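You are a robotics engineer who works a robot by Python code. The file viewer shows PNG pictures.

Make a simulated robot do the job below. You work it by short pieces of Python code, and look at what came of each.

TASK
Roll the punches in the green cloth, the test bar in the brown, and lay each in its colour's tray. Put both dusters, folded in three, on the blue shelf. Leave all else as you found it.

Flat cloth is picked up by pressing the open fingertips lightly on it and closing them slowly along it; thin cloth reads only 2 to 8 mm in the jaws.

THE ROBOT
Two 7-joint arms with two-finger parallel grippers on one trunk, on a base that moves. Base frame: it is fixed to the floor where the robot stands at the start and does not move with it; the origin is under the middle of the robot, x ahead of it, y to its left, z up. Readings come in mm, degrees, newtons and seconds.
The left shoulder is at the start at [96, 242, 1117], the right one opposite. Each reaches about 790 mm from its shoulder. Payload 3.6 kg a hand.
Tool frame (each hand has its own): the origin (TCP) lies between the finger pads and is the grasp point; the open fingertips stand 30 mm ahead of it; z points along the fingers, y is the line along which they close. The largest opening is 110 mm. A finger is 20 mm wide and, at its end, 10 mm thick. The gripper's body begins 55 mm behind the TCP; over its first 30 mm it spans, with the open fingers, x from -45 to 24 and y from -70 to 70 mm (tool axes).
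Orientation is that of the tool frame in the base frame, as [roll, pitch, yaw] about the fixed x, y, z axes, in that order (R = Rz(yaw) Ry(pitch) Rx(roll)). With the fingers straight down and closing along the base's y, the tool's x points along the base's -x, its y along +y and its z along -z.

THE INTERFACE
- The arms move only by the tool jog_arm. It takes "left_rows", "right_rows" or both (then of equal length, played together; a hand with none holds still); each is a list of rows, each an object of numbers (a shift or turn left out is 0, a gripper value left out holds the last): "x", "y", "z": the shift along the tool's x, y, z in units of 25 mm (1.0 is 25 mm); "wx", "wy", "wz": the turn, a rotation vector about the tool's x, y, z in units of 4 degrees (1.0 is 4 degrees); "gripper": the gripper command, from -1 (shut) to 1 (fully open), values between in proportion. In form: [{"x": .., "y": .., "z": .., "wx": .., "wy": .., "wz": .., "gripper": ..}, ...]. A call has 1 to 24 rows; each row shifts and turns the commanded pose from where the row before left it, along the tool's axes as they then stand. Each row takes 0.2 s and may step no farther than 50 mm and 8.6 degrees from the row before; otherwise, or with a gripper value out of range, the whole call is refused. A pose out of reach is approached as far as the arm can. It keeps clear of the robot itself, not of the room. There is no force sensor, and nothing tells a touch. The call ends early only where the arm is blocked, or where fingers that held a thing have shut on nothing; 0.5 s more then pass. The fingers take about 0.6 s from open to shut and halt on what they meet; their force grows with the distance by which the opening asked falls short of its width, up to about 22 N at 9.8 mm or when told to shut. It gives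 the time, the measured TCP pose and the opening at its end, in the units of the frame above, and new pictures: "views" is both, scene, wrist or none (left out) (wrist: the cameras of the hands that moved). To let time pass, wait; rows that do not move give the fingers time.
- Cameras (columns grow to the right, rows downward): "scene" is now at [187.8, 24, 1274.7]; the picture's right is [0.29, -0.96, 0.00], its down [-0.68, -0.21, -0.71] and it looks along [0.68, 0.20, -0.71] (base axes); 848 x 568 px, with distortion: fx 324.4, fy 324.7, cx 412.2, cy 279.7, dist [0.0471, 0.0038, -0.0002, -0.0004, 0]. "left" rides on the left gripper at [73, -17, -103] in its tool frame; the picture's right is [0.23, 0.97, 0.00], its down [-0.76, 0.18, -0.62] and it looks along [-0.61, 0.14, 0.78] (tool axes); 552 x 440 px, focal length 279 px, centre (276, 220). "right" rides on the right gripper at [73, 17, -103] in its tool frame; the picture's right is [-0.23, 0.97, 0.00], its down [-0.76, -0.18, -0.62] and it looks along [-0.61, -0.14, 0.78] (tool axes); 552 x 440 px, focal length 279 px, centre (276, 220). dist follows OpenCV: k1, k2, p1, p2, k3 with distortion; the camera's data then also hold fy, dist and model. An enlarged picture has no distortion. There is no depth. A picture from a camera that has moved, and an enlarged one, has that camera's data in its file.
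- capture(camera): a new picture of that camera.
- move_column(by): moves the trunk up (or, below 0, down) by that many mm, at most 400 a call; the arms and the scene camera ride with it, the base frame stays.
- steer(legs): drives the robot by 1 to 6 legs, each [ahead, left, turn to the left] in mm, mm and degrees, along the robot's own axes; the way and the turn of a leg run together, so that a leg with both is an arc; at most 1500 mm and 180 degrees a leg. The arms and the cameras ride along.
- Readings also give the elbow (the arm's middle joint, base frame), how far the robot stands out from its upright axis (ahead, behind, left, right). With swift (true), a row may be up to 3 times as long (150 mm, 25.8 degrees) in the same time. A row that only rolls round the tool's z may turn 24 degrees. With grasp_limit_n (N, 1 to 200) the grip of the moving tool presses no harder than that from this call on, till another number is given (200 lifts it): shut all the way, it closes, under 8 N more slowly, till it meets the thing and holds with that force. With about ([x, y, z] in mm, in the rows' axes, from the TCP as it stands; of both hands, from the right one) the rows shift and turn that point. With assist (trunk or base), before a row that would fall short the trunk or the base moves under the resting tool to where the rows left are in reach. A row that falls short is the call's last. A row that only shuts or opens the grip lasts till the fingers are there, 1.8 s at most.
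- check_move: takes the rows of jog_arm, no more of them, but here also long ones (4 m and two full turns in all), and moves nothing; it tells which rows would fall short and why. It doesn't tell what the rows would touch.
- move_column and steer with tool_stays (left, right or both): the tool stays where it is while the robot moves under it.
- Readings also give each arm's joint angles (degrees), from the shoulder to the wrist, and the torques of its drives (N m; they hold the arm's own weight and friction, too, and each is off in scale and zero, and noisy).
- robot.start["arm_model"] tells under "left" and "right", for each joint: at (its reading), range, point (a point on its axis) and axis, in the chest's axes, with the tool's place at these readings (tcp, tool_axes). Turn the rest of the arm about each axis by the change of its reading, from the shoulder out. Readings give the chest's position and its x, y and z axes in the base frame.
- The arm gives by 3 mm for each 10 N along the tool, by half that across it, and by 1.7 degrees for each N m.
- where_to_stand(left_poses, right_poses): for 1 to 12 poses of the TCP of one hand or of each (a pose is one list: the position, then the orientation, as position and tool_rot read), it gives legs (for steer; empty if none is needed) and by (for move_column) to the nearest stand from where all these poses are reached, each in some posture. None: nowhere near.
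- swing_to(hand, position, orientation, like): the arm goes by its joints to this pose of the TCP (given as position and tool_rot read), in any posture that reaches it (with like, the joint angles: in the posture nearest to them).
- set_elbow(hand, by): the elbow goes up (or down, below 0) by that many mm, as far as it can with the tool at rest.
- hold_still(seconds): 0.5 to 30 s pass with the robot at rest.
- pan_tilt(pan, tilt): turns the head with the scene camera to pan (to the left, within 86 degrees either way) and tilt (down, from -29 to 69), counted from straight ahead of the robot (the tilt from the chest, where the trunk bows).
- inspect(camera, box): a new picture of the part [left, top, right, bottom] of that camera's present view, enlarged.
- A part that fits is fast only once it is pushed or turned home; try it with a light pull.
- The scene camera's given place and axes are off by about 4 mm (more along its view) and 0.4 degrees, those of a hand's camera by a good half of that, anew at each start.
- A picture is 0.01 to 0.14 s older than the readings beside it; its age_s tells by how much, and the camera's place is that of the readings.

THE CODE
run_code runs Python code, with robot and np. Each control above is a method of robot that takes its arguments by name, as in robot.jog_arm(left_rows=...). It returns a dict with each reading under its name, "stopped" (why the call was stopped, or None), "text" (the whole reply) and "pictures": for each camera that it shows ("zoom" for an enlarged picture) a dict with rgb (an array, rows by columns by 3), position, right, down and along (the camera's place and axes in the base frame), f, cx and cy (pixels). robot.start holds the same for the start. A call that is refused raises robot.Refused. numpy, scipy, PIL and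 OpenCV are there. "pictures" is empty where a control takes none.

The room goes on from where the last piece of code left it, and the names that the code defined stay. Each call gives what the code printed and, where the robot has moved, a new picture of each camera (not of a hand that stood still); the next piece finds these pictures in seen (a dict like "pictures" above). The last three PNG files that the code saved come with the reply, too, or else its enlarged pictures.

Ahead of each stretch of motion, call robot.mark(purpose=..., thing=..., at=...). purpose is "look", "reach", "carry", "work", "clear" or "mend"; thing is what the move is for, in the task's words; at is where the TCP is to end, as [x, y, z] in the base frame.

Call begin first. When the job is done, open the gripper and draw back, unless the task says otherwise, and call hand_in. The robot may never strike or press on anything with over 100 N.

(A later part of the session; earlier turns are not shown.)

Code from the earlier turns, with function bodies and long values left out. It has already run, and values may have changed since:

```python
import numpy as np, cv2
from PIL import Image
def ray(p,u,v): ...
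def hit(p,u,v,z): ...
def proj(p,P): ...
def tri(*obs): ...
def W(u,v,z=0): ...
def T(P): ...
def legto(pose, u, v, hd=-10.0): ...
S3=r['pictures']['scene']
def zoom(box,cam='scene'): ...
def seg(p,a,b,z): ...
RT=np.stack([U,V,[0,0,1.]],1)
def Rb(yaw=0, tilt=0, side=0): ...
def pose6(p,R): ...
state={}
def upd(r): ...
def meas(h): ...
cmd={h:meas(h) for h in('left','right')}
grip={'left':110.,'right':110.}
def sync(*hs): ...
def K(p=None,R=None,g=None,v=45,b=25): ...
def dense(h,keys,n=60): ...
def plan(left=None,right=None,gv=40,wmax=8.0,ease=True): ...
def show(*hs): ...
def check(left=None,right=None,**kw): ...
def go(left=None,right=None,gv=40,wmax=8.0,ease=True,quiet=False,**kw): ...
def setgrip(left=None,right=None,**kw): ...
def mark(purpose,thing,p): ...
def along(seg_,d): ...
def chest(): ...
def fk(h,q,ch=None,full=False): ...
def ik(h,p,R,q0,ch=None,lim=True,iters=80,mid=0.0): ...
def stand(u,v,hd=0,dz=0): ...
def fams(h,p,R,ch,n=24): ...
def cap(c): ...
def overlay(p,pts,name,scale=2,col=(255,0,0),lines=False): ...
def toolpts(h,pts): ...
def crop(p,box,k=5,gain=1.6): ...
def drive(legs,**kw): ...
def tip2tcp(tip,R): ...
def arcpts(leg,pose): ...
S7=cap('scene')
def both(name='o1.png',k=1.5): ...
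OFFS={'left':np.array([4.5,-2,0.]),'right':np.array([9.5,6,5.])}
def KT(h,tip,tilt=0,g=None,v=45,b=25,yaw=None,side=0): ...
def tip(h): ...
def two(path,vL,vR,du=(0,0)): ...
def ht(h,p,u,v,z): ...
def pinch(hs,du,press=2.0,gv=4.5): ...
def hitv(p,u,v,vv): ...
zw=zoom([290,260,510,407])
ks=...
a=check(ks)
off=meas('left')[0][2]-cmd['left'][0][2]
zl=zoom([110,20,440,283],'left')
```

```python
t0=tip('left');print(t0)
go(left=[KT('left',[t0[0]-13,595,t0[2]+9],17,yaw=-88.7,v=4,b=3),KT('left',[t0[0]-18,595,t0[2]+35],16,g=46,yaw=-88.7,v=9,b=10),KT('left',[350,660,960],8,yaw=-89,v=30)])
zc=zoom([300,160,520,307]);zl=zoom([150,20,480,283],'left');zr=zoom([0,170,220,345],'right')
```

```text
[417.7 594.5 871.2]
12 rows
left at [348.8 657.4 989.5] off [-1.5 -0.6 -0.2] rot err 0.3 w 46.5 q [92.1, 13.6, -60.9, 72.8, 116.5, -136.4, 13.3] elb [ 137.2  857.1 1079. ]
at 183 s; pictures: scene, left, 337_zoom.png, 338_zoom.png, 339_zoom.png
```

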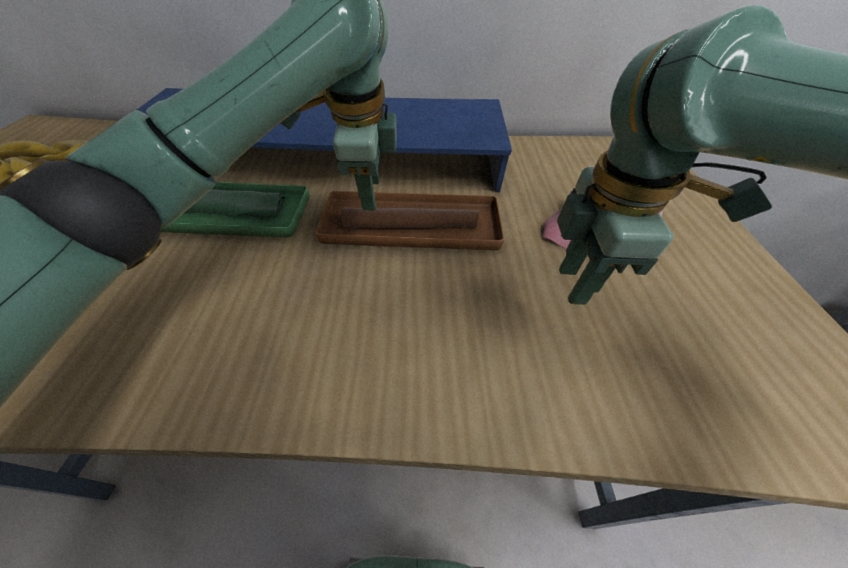

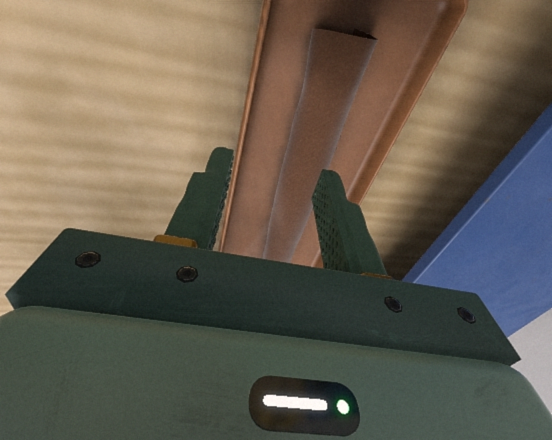

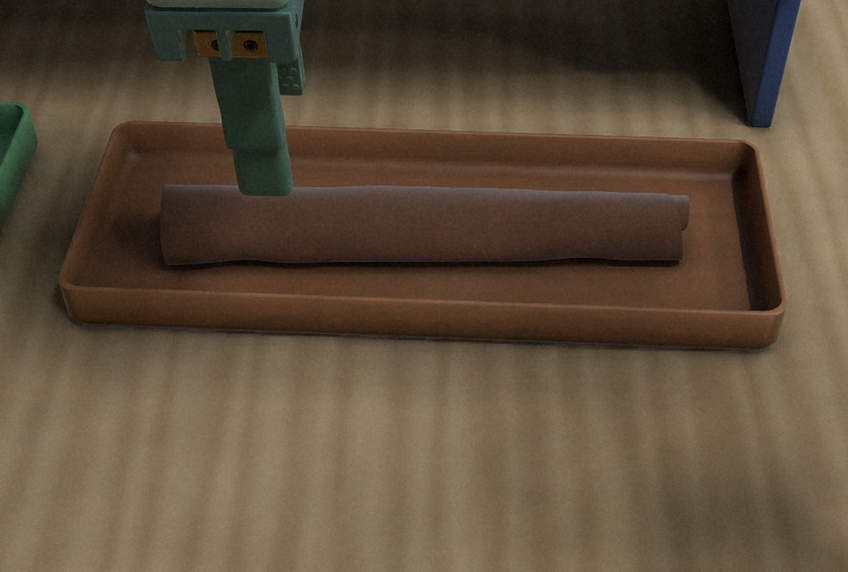

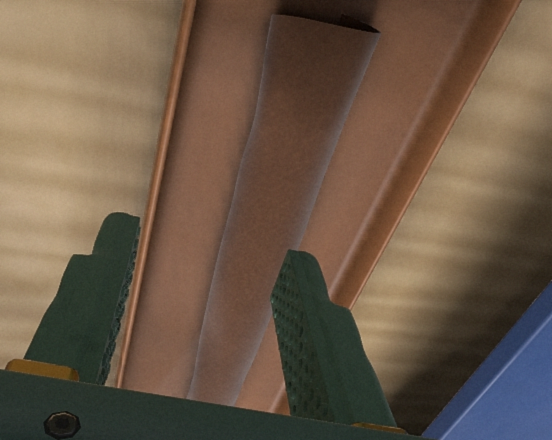

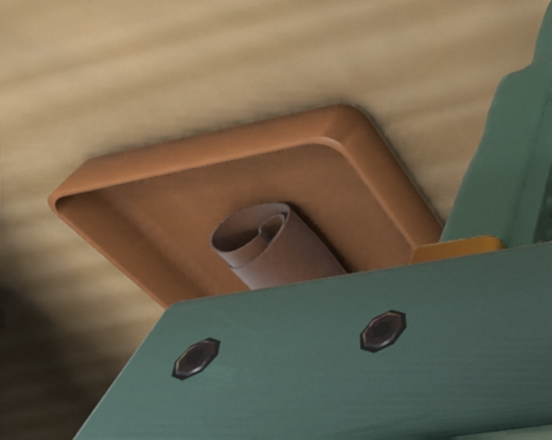

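```python
zs=zoom([90,70,530,365]);Image.fromarray(zs['rgb']).save('shelf.png')
S8=cap('scene')
mark('reach','the pink duster',[380,200,950])
drive([legto(state['robot x, y, heading'],-266,290,-10)]);show('left','right')
S9=cap('scene');zk=zoom([340,150,560,297]);Image.fromarray(zk['rgb']).save('o1.png')
```

```text
robot [-265.4  283.6] hd 0.4 None 185.7
left at [348.4 373.4 989.8] off [0. 0. 0.] rot err 0.0 w 46.5 q [92.3, 13.6, -61.0, 72.7, 116.6, -136.6, 13.3] elb [ 136.6  572.7 1079.9]
right at [199.5 106.6 980.8] off [0. 0. 0.] rot err 0.0 w 36.9 q [105.6, 43.6, -84.2, 113.8, 135.8, -118.9, 22.2] elb [  76.6 -152.8 1137. ]
at 186 s; pictures: scene, right, left, shelf.png, o1.png
```

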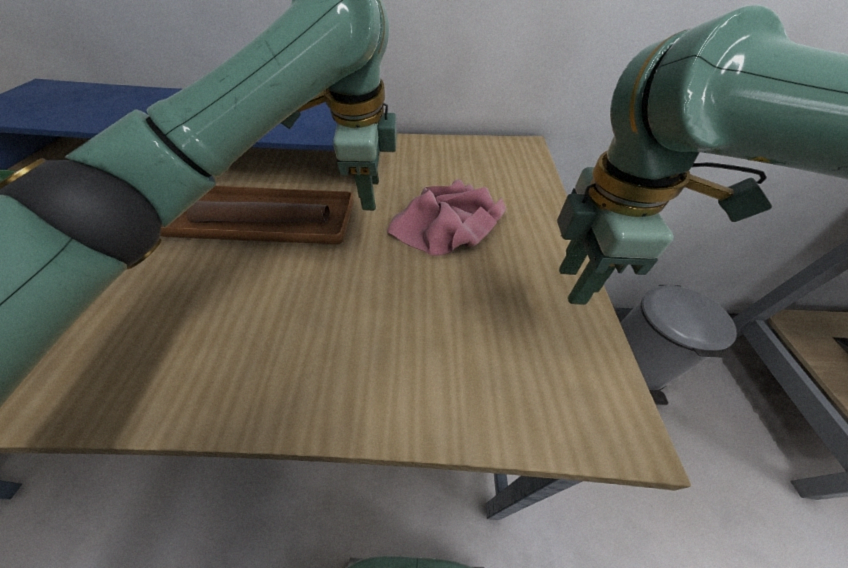

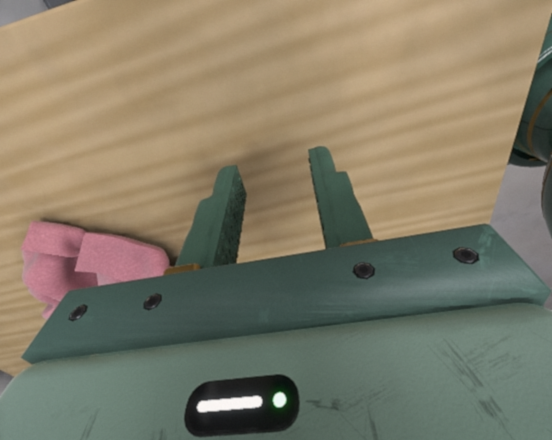

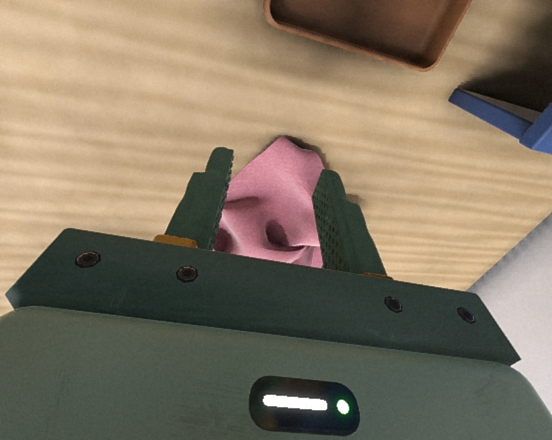

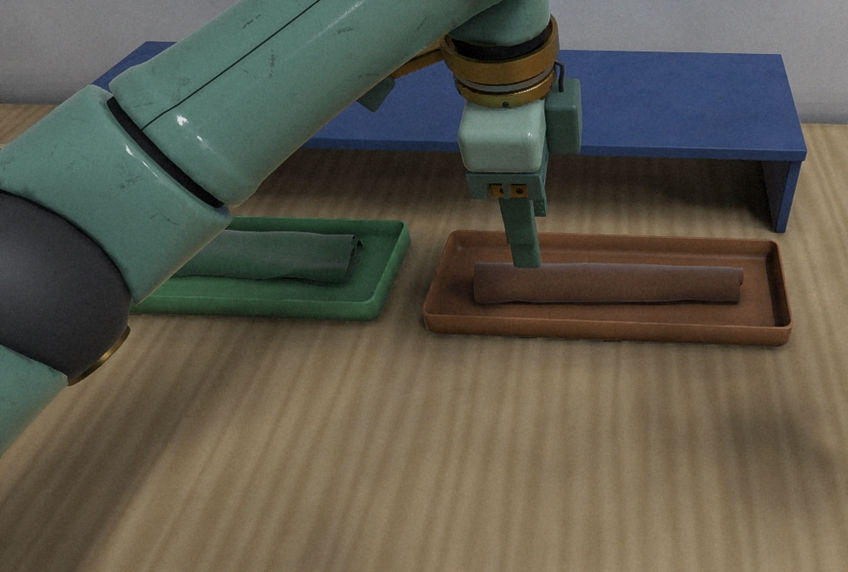

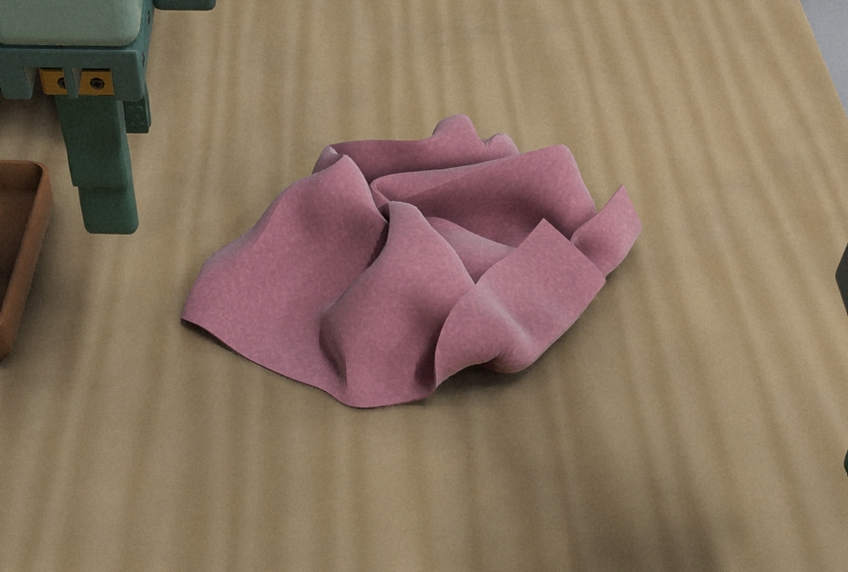

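```python
zk=zoom([375,168,520,265]);zkl=zoom([200,120,380,263],'left');zkr=zoom([10,195,180,330],'right')
def big(p,name,k=1.8,gain=1.25):
    Image.fromarray(cv2.resize(np.clip(p['rgb']*gain,0,255).astype(np.uint8),None,fx=k,fy=k,interpolation=cv2.INTER_CUBIC)).save(name)
big(zk,'o1.png',1.8,1.4);big(zkl,'o2.png',2,1.0);big(zkr,'o3.png',2,1.1)
```

```text
at 186 s; pictures: o1.png, o2.png, o3.png
```

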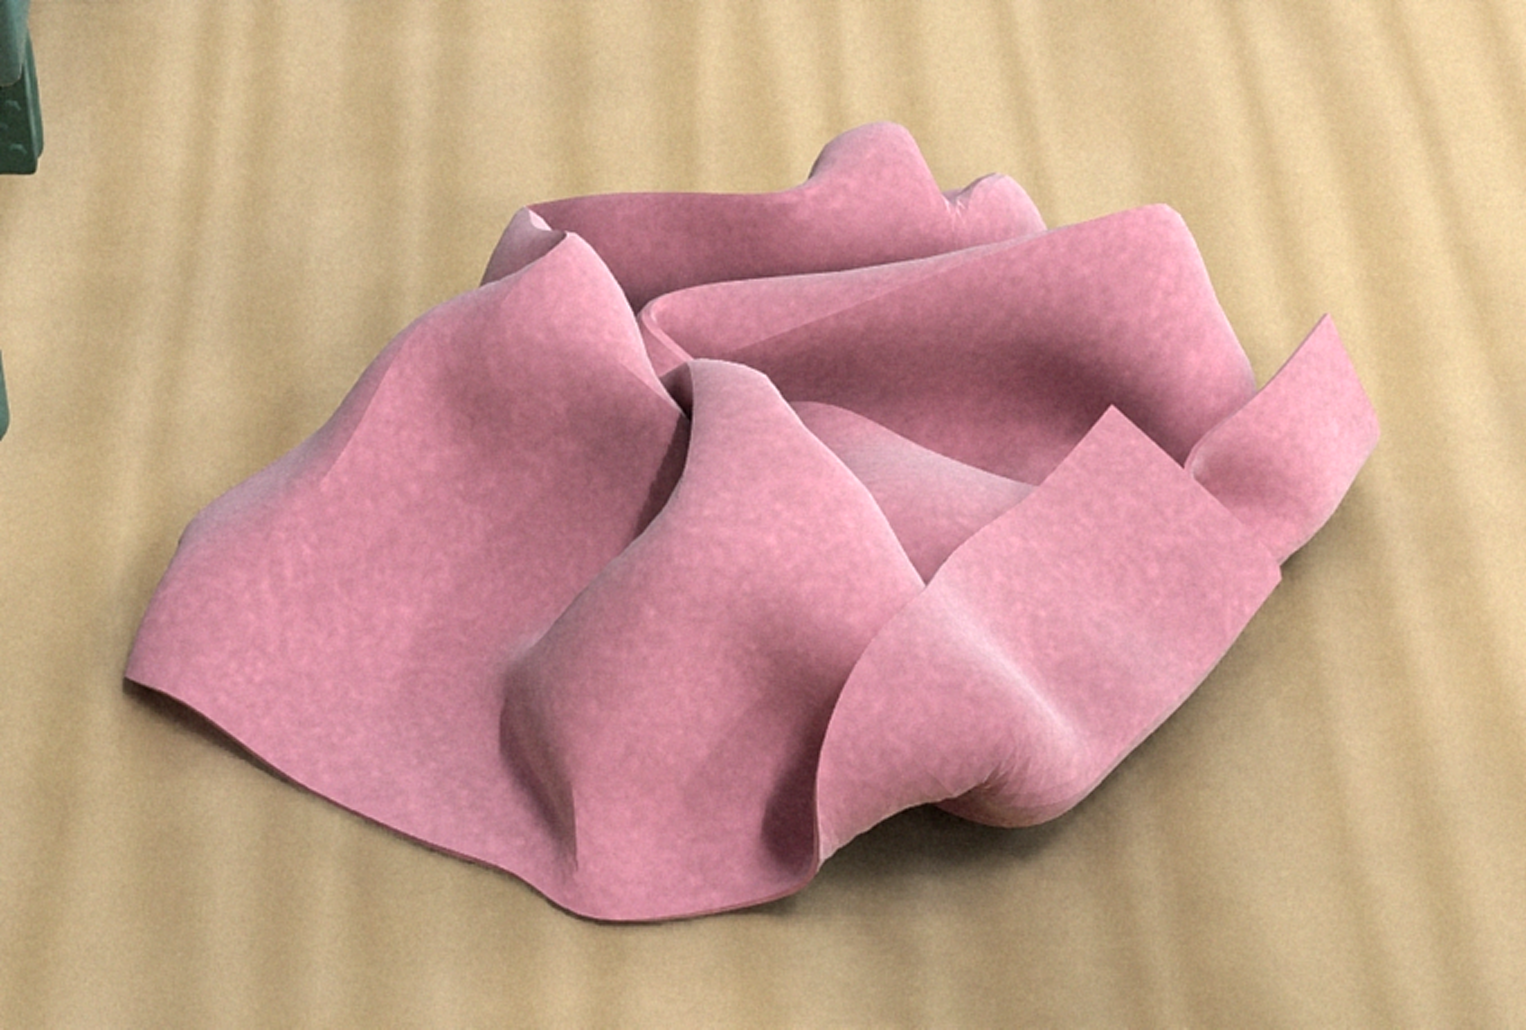

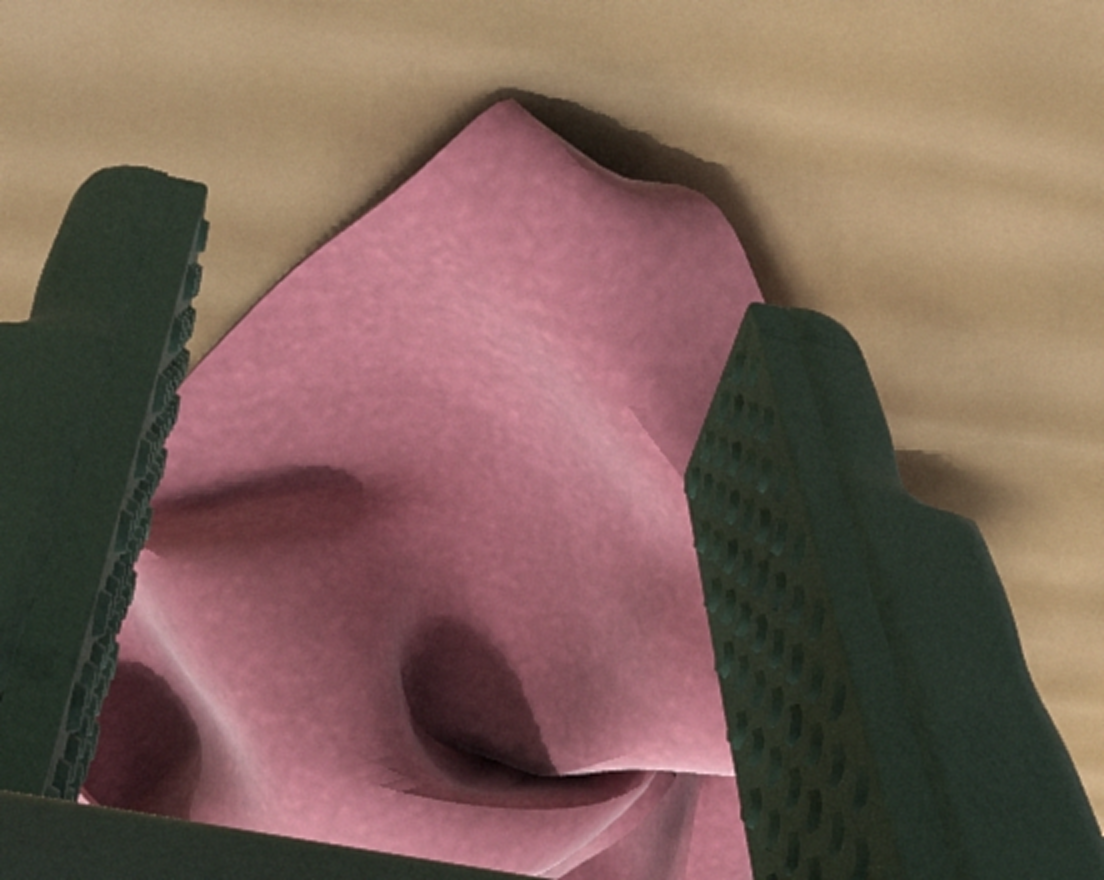

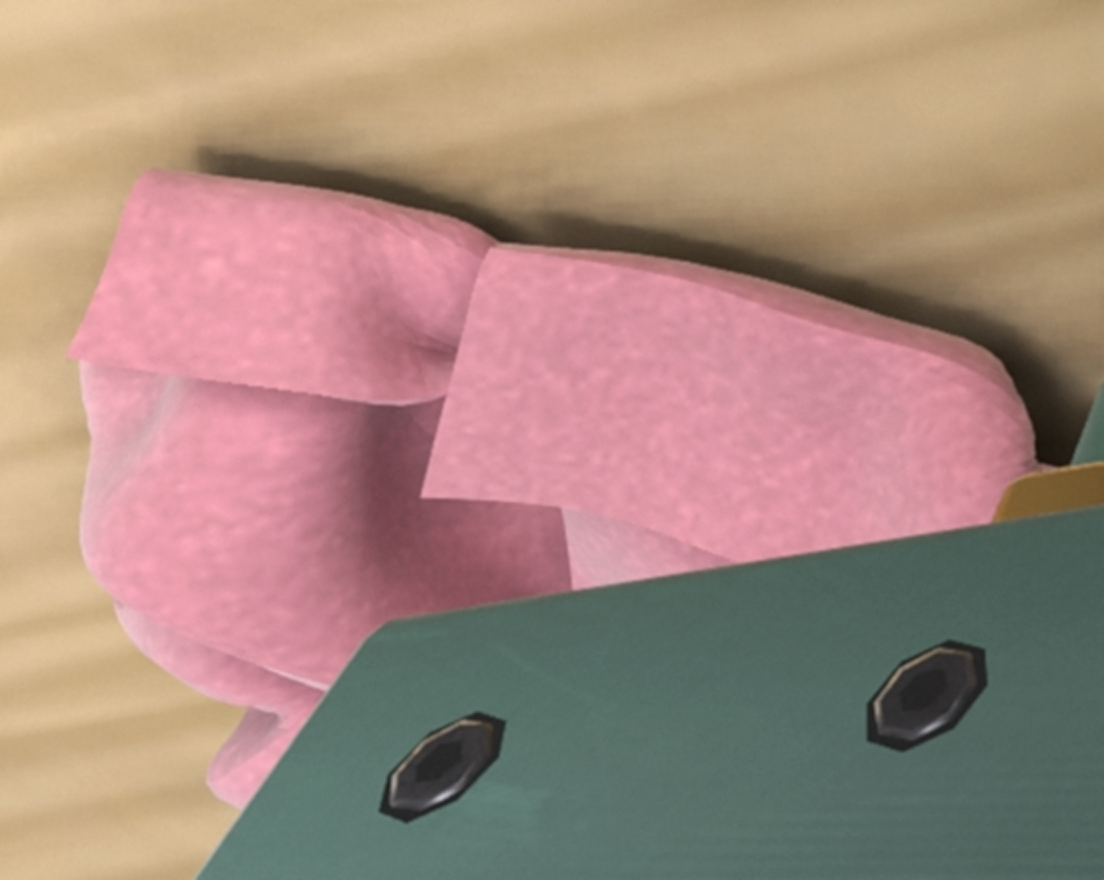

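```python
def shifted(p,h):
    q=dict(p);q['position']=np.array(p['position'])-RT@OFFS[h];return q
def tri3(*obs):
    X,e=tri(*obs);return T(X),np.round(e,1)
zkr_=shifted(zkr,'right');zkl_=shifted(zkl,'left')
print('P1',tri3((zk,128/1.8,680/1.8),(zkl_,254,50)),T(hit(zk,128/1.8,680/1.8,864)))
print('P2',tri3((zk,1113/1.8,405/1.8),(zkr_,211,248.5)))
print('P3',tri3((zk,1327/1.8,315/1.8),(zkr_,34,178.5)))
print('P2fold',tri3((zk,1280/1.8,575/1.8),(zkr_,246,123)))
print('P3fold',tri3((zk,1380/1.8,432/1.8),(zkr_,74,85)))
print('e',tri3((zk,955/1.8,552/1.8),(zkr_,305,256)))
E=[T(hit(zk,u/1.8,v/1.8,z)) for u,v,z in((128,680,864),(300,790,862),(520,875,864),(600,920,862),(800,890,863),(818,800,875),(850,680,890),(925,585,900),(1113,405,905))];print(np.array(E),np.linalg.norm(np.diff(E,axis=0),axis=1).sum())
print('shelf',tri3((S8,511,151),(S7,722,149)),tri3((S8,499,100),(S7,666,97)),tri3((S3,507,262),(S7,303,150)))
```

```text
P1 (array([372.5, 358.1, 862.8]), array([0.7, 0.7])) [371.9 357.4 864. ]
P2 (array([420.5, 186.2, 892.4]), array([0.7, 0.7]))
P3 (array([445.7, 146.3, 894.9]), array([0.6, 0.6]))
P2fold (array([396.7, 156. , 874.6]), array([1.2, 1.2]))
P3fold (array([439.9, 132.6, 872.1]), array([2., 2.]))
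e (array([411.8, 211.6, 871.6]), array([4.1, 4.1]))
[[371.9 357.4 864. ]
 [347.8 325.4 862. ]
 [327.4 287.2 864. ]
 [319.6 273.6 862. ]
 [327.4 240.6 863. ]
 [336.5 238.5 875. ]
 [349.4 234.3 890. ]
 [362.1 222.7 900. ]
 [405.  189.4 905. ]] 243.05524308037587
shelf (array([503.3, 418.7, 957. ]), array([0.3, 0.3])) (array([723. , 416.6, 958.1]), array([0.7, 0.7])) (array([ 533.4, 1184.6,  933. ]), array([1.9, 1.9]))
at 186 s; pictures: none, as the robot has not moved
```

```python
mark('reach','a corner of the pink duster',[410,193,905])
kr=[KT('right',[385,175,965],6,g=38,yaw=148,b=30),KT('right',[403.6,187.4,922],6,yaw=148,v=20)]
kl=[KT('left',[350,385,960],3,g=46,yaw=-118),KT('left',[352,390,950],0,yaw=-128)]
check(kl,kr);go(kl,kr)
HR=cap('right');HL=cap('left');zr=zoom([130,40,430,279],'right');zl=zoom([130,60,430,299],'left')
big(zr,'o1.png',2,1.0);big(zl,'o2.png',2,1.0)
print(proj(shifted(zr,'right'),[W(420.5,186.2,892.4)])*2)
```

```text
12 rows: every row is in reach
12 rows
left at [356.5 389.5 979.4] off [-0.   1.5 -0.6] rot err 0.3 w 46.5 q [91.4, 10.5, -57.0, 61.8, 121.7, -144.0, -27.9] elb [ 138.2  557.9 1078. ]
right at [410.3 194.4 957.4] off [0.3 1.  0.6] rot err 0.2 w 36.9 q [95.6, 3.1, -63.7, 42.6, 103.6, -120.4, -71.7] elb [ 143.3   50.9 1097.8]
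[[493.4 345.7]]
at 189 s; pictures: scene, right, left, o1.png, o2.png
```

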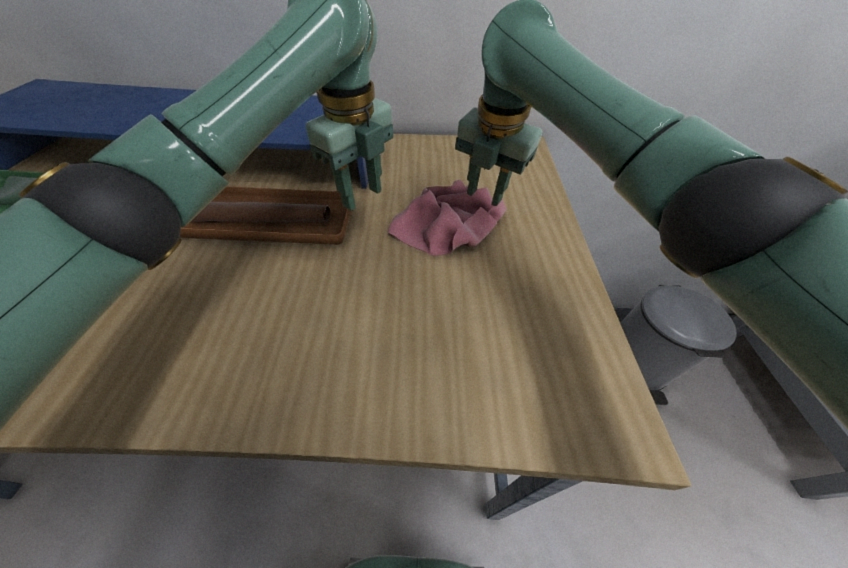

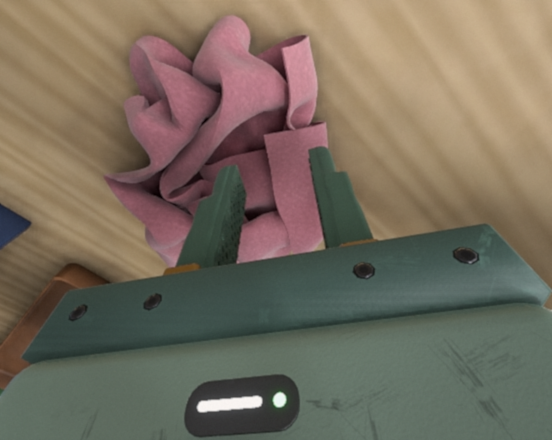

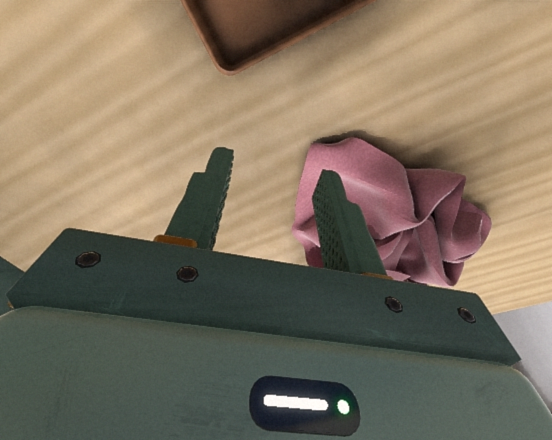

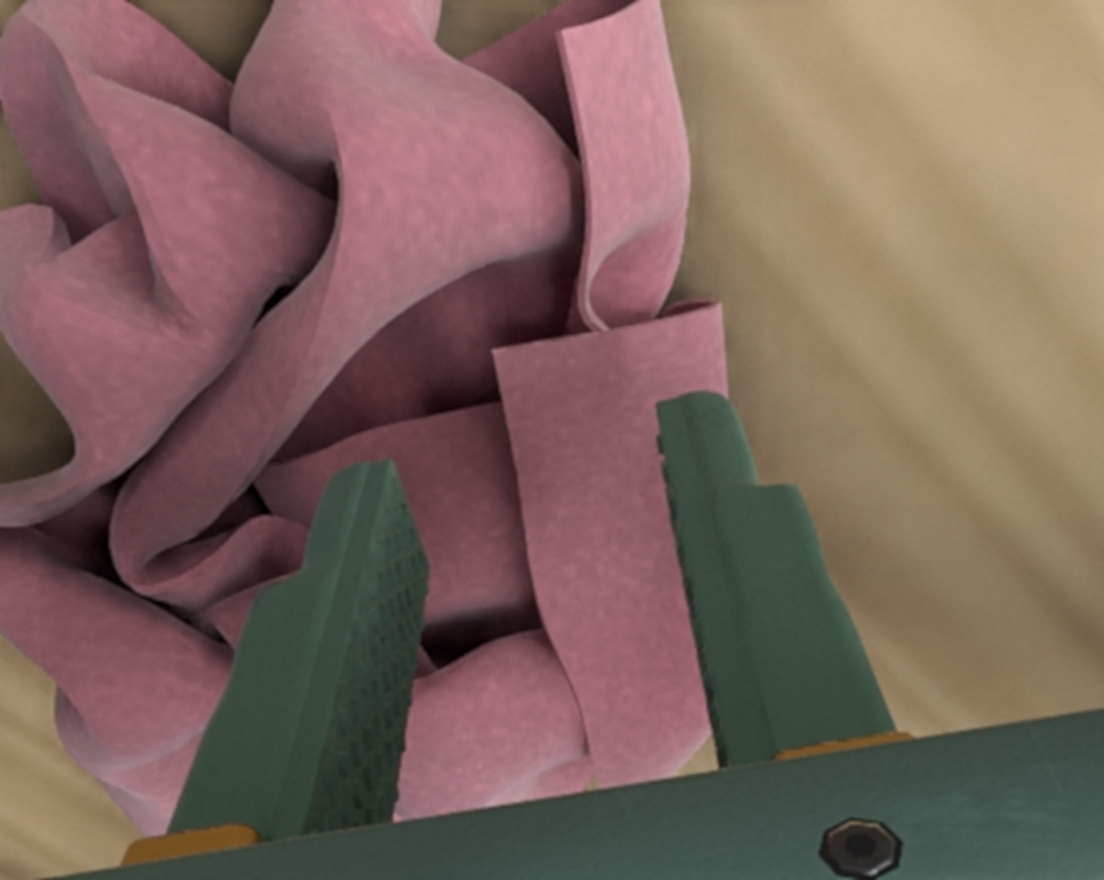

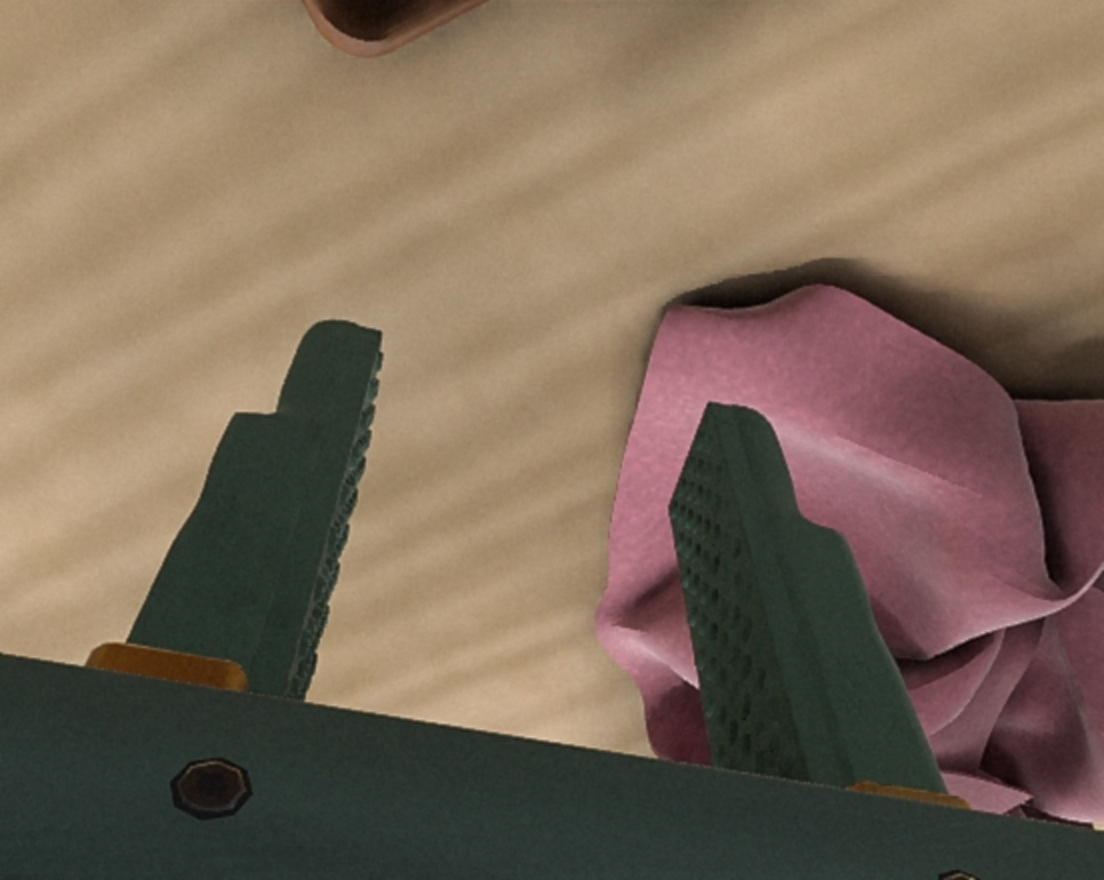

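```python
zr_=shifted(zr,'right')
def epi(pa,uv,pb,zs,k=1):
    for z in zs:
        P=hit(pa,*uv,z);print('  ',T(P),proj(pb,P)[0]*k)
for uv in((220,206),(165,220)):
    print(uv);epi(zr_,uv,zk,(865,872,880,888),1.8)
print('edge');epi(zr_,(260,250),zk,(885,890,895),1.8)
print(tri3((zk,1113/1.8,405/1.8),(zr_,246.5,175)),tri3((zk,1280/1.8,575/1.8),(zr_,360,152)))
```

```text
(220, 206)
   [415.1 211.6 865. ] [950.3 545.7]
   [416.1 208.9 872. ] [969.9 512.2]
   [417.3 205.8 880. ] [992.7 473.3]
   [418.4 202.7 888. ] [1016.   433.6]
(165, 220)
   [426.8 232.4 865. ] [834.  500.7]
   [427.4 228.9 872. ] [856.7 468.9]
   [428. 225. 880.] [883.  431.9]
   [428.7 221.  888. ] [909.9 394.2]
edge
   [396.2 205.7 885. ] [1004.  527.]
   [397.6 203.7 890. ] [1019.   499.6]
   [398.9 201.7 895. ] [1034.2  472. ]
(array([420.2, 186.4, 893.5]), array([0., 0.])) (array([395.9, 156.9, 876.9]), array([0.4, 0.4]))
at 189 s; pictures: none, as the robot has not moved
```

```python
n=np.array([.63,.78,0]);c=np.array([406.6,187,878.5])
kr=[KT('right',c+[0,0,20],6,g=36,yaw=142,v=14,b=5),KT('right',c,6,g=36,yaw=142,v=10)]
check(right=kr);go(right=kr)
zr=zoom([180,90,380,249],'right');big(zr,'o1.png',1.5,1.0)
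go(right=[KT('right',c-13*n,6,g=6,yaw=142,b=0),K(None,None,0)],gv=5,ease=False)
zr=zoom([180,90,380,249],'right');big(zr,'o2.png',1.5,1.0)
zk=zoom([420,168,540,248]);big(zk,'o3.png',1.2,1.4)
```

```text
5 rows: every row is in reach
5 rows
right at [412.2 193.6 913.8] off [-0.7  0.6  0.5] rot err 0.2 w 33.9 q [91.8, 2.7, -64.6, 41.2, 98.5, -114.0, -70.4] elb [ 140.9   53.7 1075.9]
8 rows
right at [405.  183.8 913.3] off [ 0.3  0.9 -0. ] rot err 0.2 w 4.2 q [90.4, 6.3, -64.6, 47.7, 100.0, -116.1, -66.9] elb [ 140.1   34.1 1069.1]
at 193 s; pictures: scene, right, o1.png, o2.png, o3.png
```

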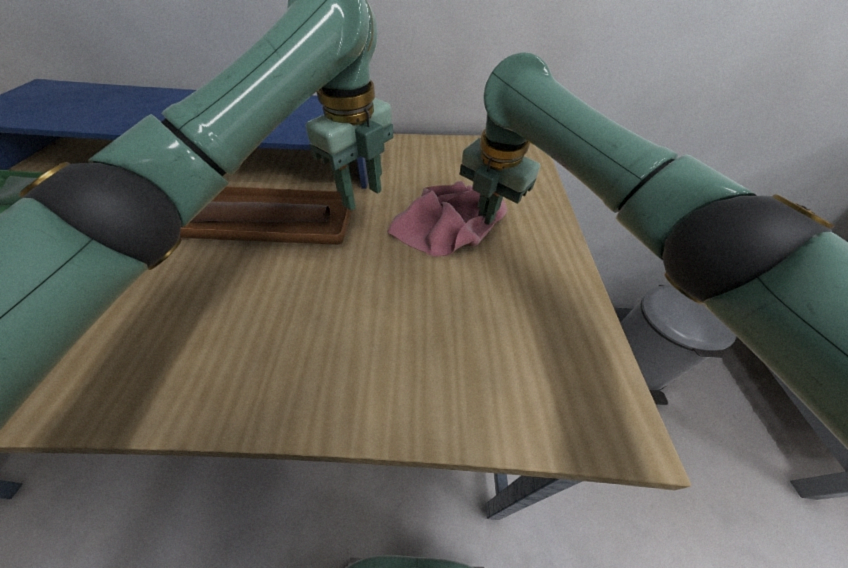

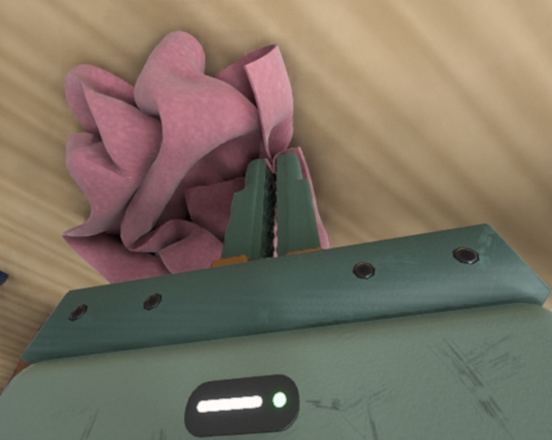

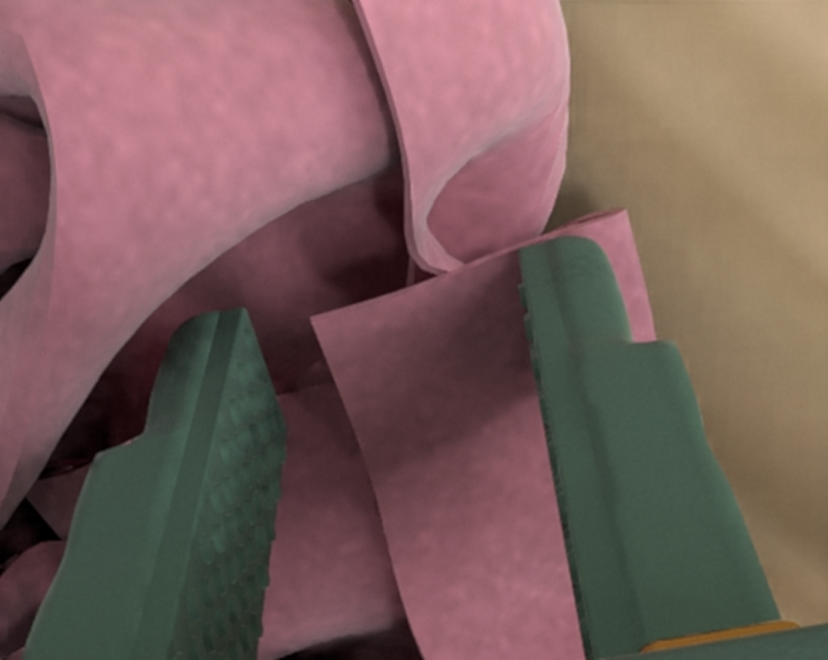

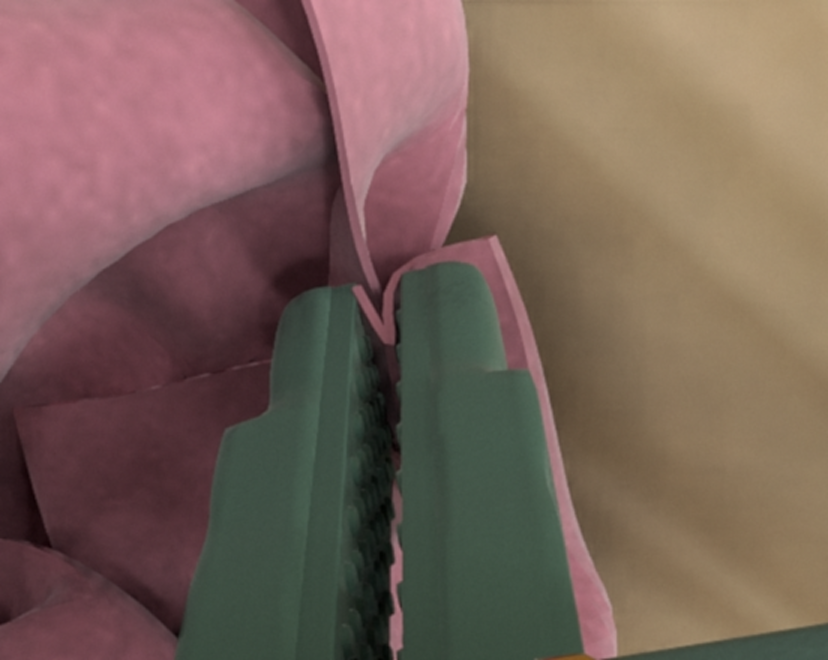

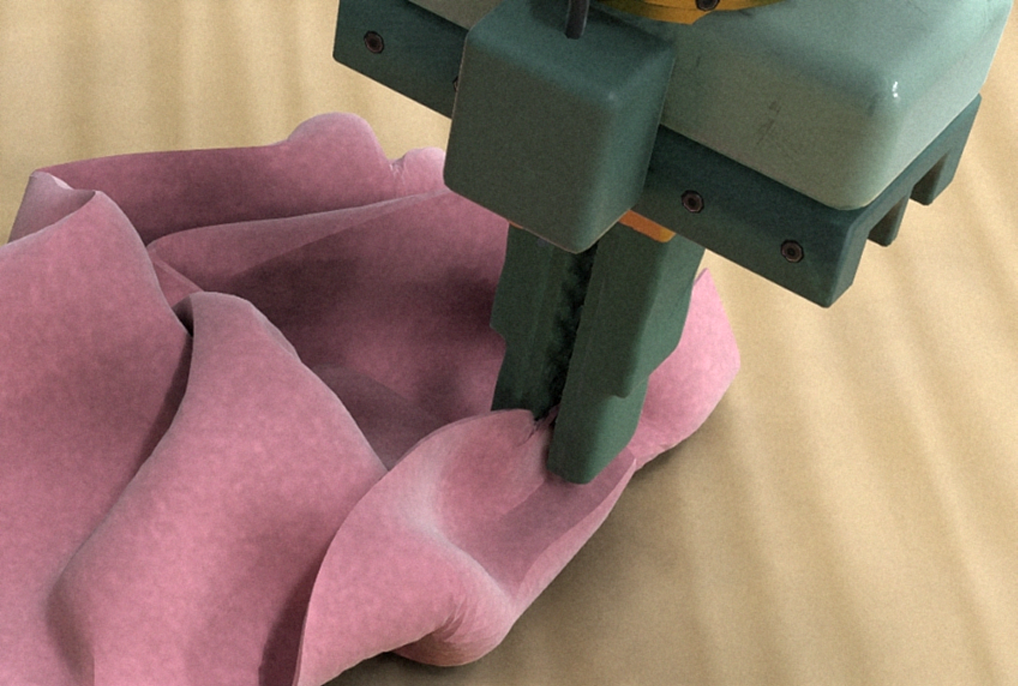

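```python
mark('reach','the other corner of the pink duster',[389,334,890])
kr=[KT('right',[392,172,905],5,yaw=138,v=12,b=15),KT('right',[372,160,925],3,yaw=125,v=14)]
kl=[KT('left',[380,345,925],1,g=44,yaw=-123,v=25,b=20),KT('left',[385,336,892],0,yaw=-123,v=16)]
check(kl,kr);go(kl,kr)
zl=zoom([150,60,430,283],'left');big(zl,'o1.png',1.6,1.0);zk=zoom([370,168,540,282]);big(zk,'o2.png',1.3,1.4)
print(proj(shifted(zl,'left'),[W(372.5,358,863)])*1.6)
```

```text
6 rows: every row is in reach
6 rows
left at [389.3 335.2 921.8] off [-0.2  1.2 -0.2] rot err 0.1 w 43.5 q [91.1, -5.2, -54.7, 35.2, 97.1, -124.7, -46.0] elb [ 135.9  473.1 1078.2]
right at [379.7 166.7 960.2] off [-0.2  0.7  0.2] rot err 0.3 w 4.1 q [94.4, 12.4, -66.4, 57.7, 114.6, -127.6, -38.5] elb [ 139.9    0.5 1090.1]
[[292.9 209.1]]
at 194 s; pictures: scene, right, left, o1.png, o2.png
```

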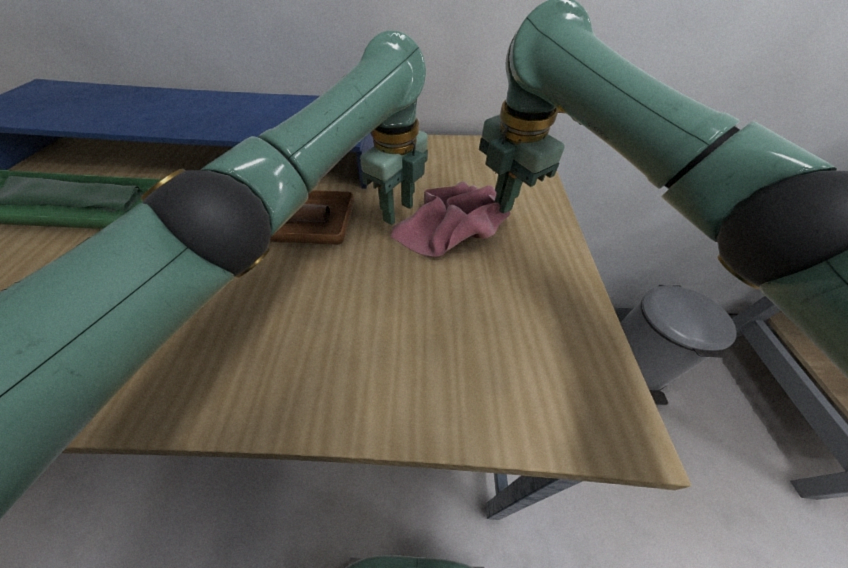

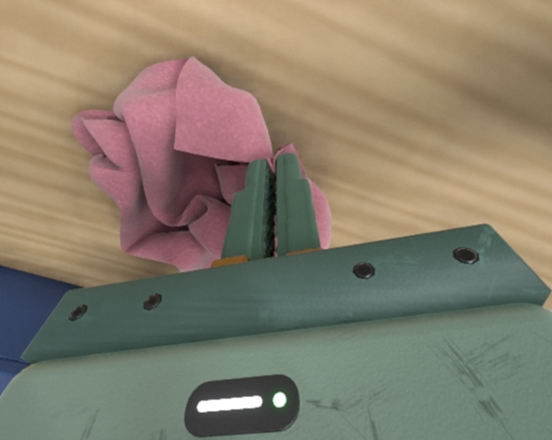

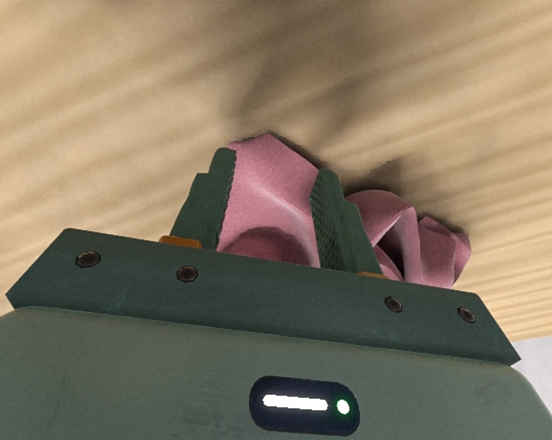

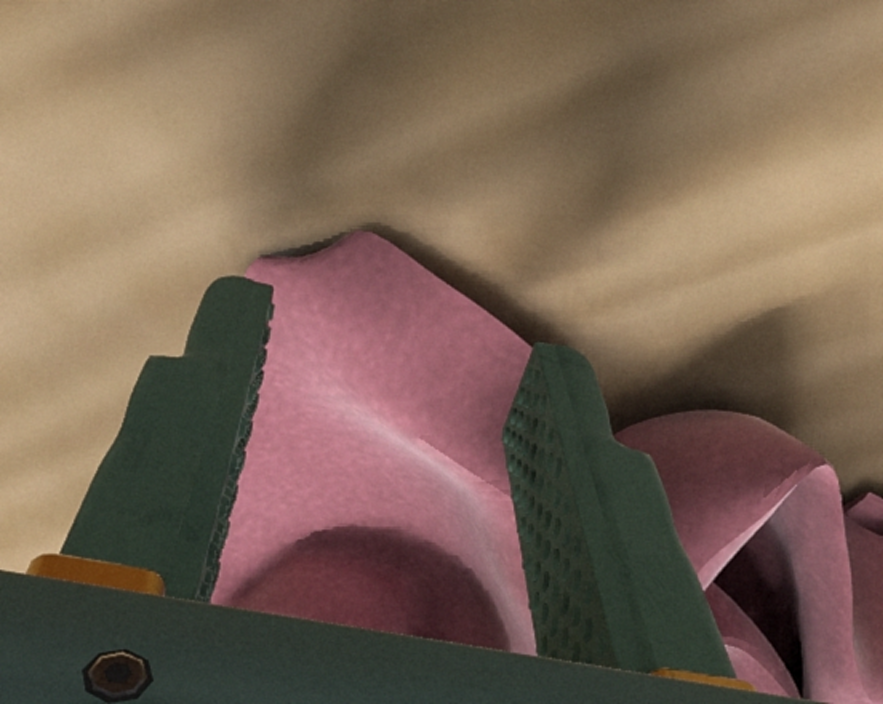

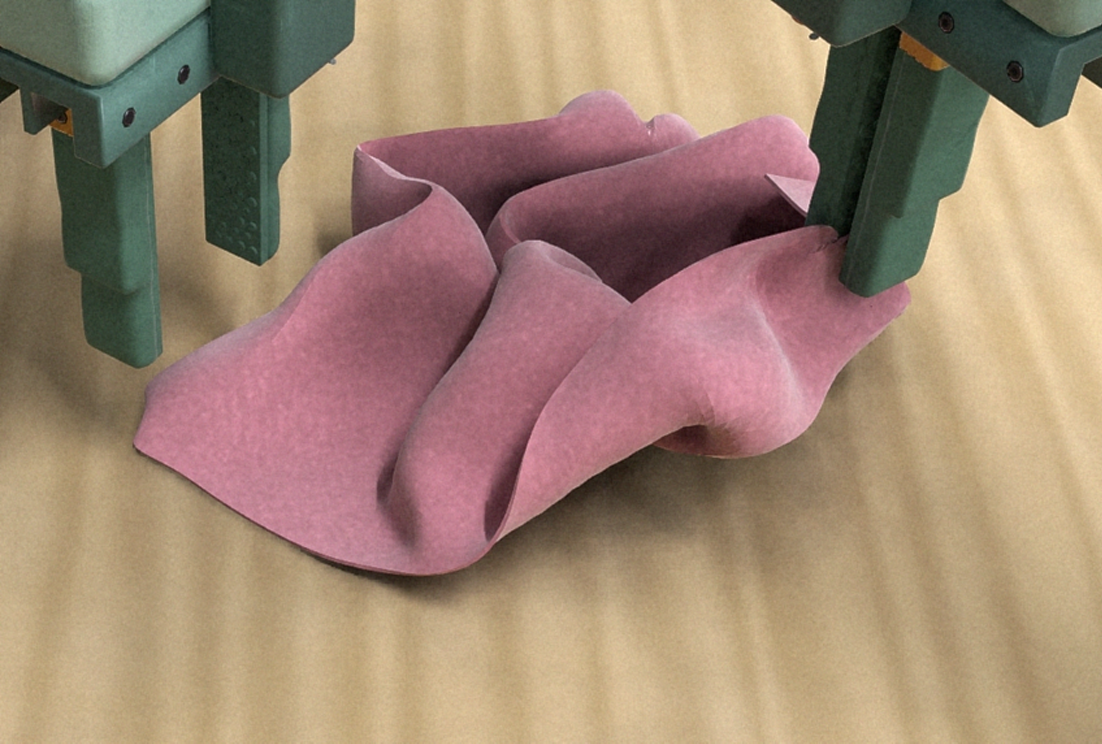

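```python
zl_=shifted(zl,'left')
P1=T(hit(zk,135/1.3,445/1.3,863));Pe=T(hit(zk,290/1.3,545/1.3,863));print(P1,Pe,T(hit(zl_,245/1.6,270/1.6,863)))
print(tri3((zk,148/1.3,385/1.3),(zl_,365/1.6,231/1.6)),tri3((zk,270/1.3,340/1.3),(zl_,420/1.6,440/1.6)))
e1=(Pe-P1)/np.linalg.norm(Pe-P1);n1=np.array([-e1[1],e1[0],0]);yw=np.degrees(np.arctan2(e1[1],e1[0]));print(e1,n1,yw)
c=P1+12*e1+(2+21)*n1;c[2]=858.5;print(c)
kl=[KT('left',c+[0,0,22],0,g=42,yaw=yw,v=14,b=5),KT('left',c,0,g=42,yaw=yw,v=8)]
check(kl);go(kl);print(tip('left'))
zl=zoom([170,90,390,265],'left');big(zl,'o1.png',1.5,1.0);zk=zoom([370,178,490,258]);big(zk,'o2.png',1.1,1.4)
```

```text
[362.8 350.9 863. ] [325.6 305.2 863. ] [358.8 350.2 863. ]
(array([384.4, 349.8, 866.2]), array([0.8, 0.8])) (array([382.6, 314.5, 885.6]), array([0.9, 0.9]))
[-0.6 -0.8  0. ] [ 0.8 -0.6  0. ] -129.13655473096202
[373.1 327.1 858.5]
5 rows: every row is in reach
5 rows
left at [377.  326.2 889.6] off [-0.6  1.   1.1] rot err 0.1 w 40.5 q [86.5, -4.3, -55.5, 40.2, 95.1, -123.0, -50.2] elb [ 131.9  478.4 1053. ]
[372.4 328.2 859.6]
at 196 s; pictures: scene, left, o1.png, o2.png
```

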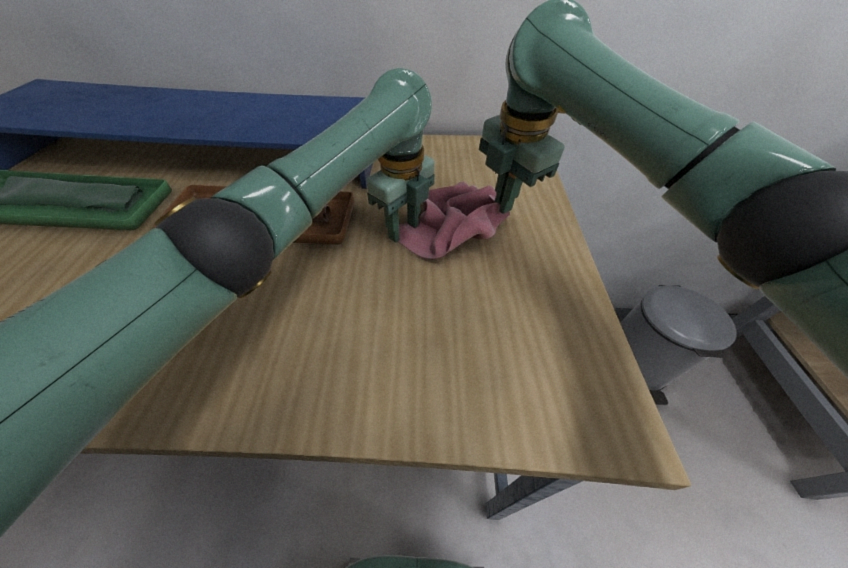

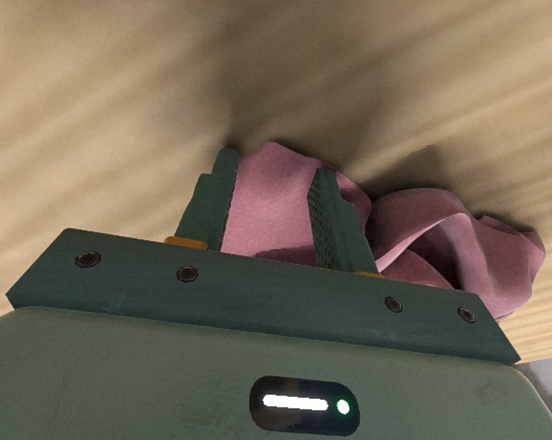

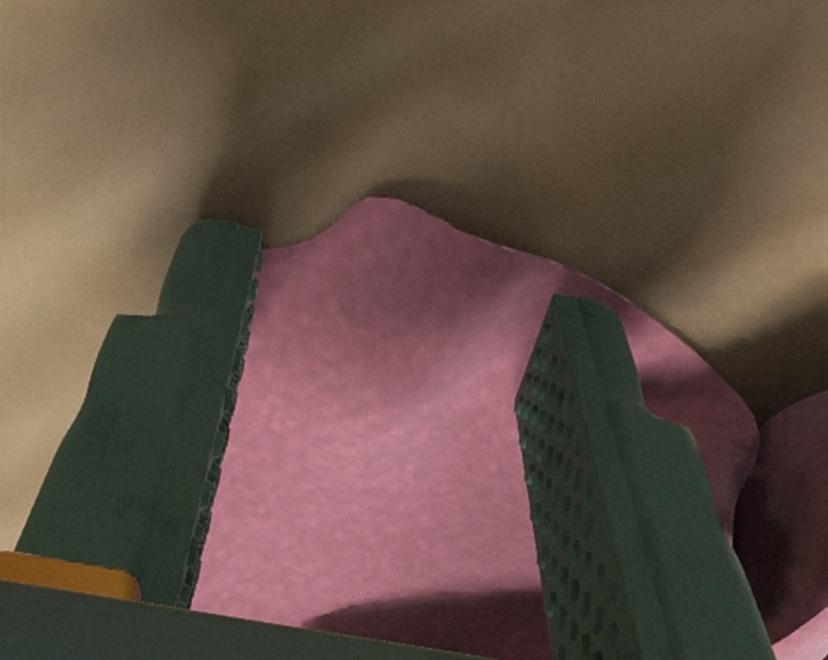

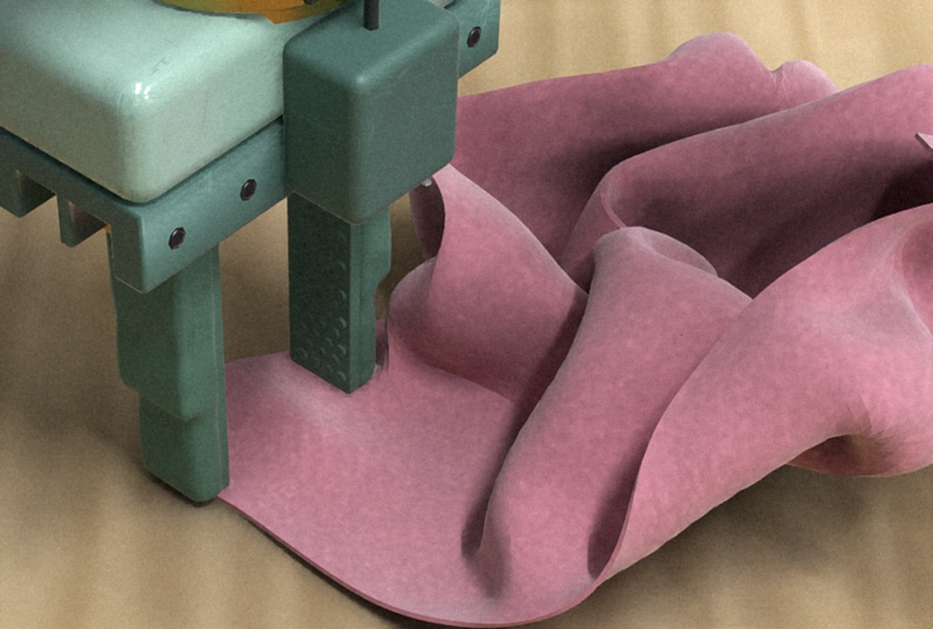

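```python
pinch(('left',),(n1[:2]*14,))
zl=zoom([170,90,390,265],'left');big(zl,'o1.png',1.5,1.0);zk=zoom([370,178,490,258]);big(zk,'o2.png',1.1,1.4);print(tip('left'),tip('right'))
```

```text
10 rows
left at [388.1 317.5 888.8] off [-0.4  1.2  1.8] rot err 0.2 w 2.5 q [90.1, -9.7, -55.5, 27.2, 91.2, -116.5, -58.6] elb [ 130.2  448.7 1073. ]
[383.5 319.4 858.8] [371.6 160.6 925.3]
at 199 s; pictures: scene, left, o1.png, o2.png
```

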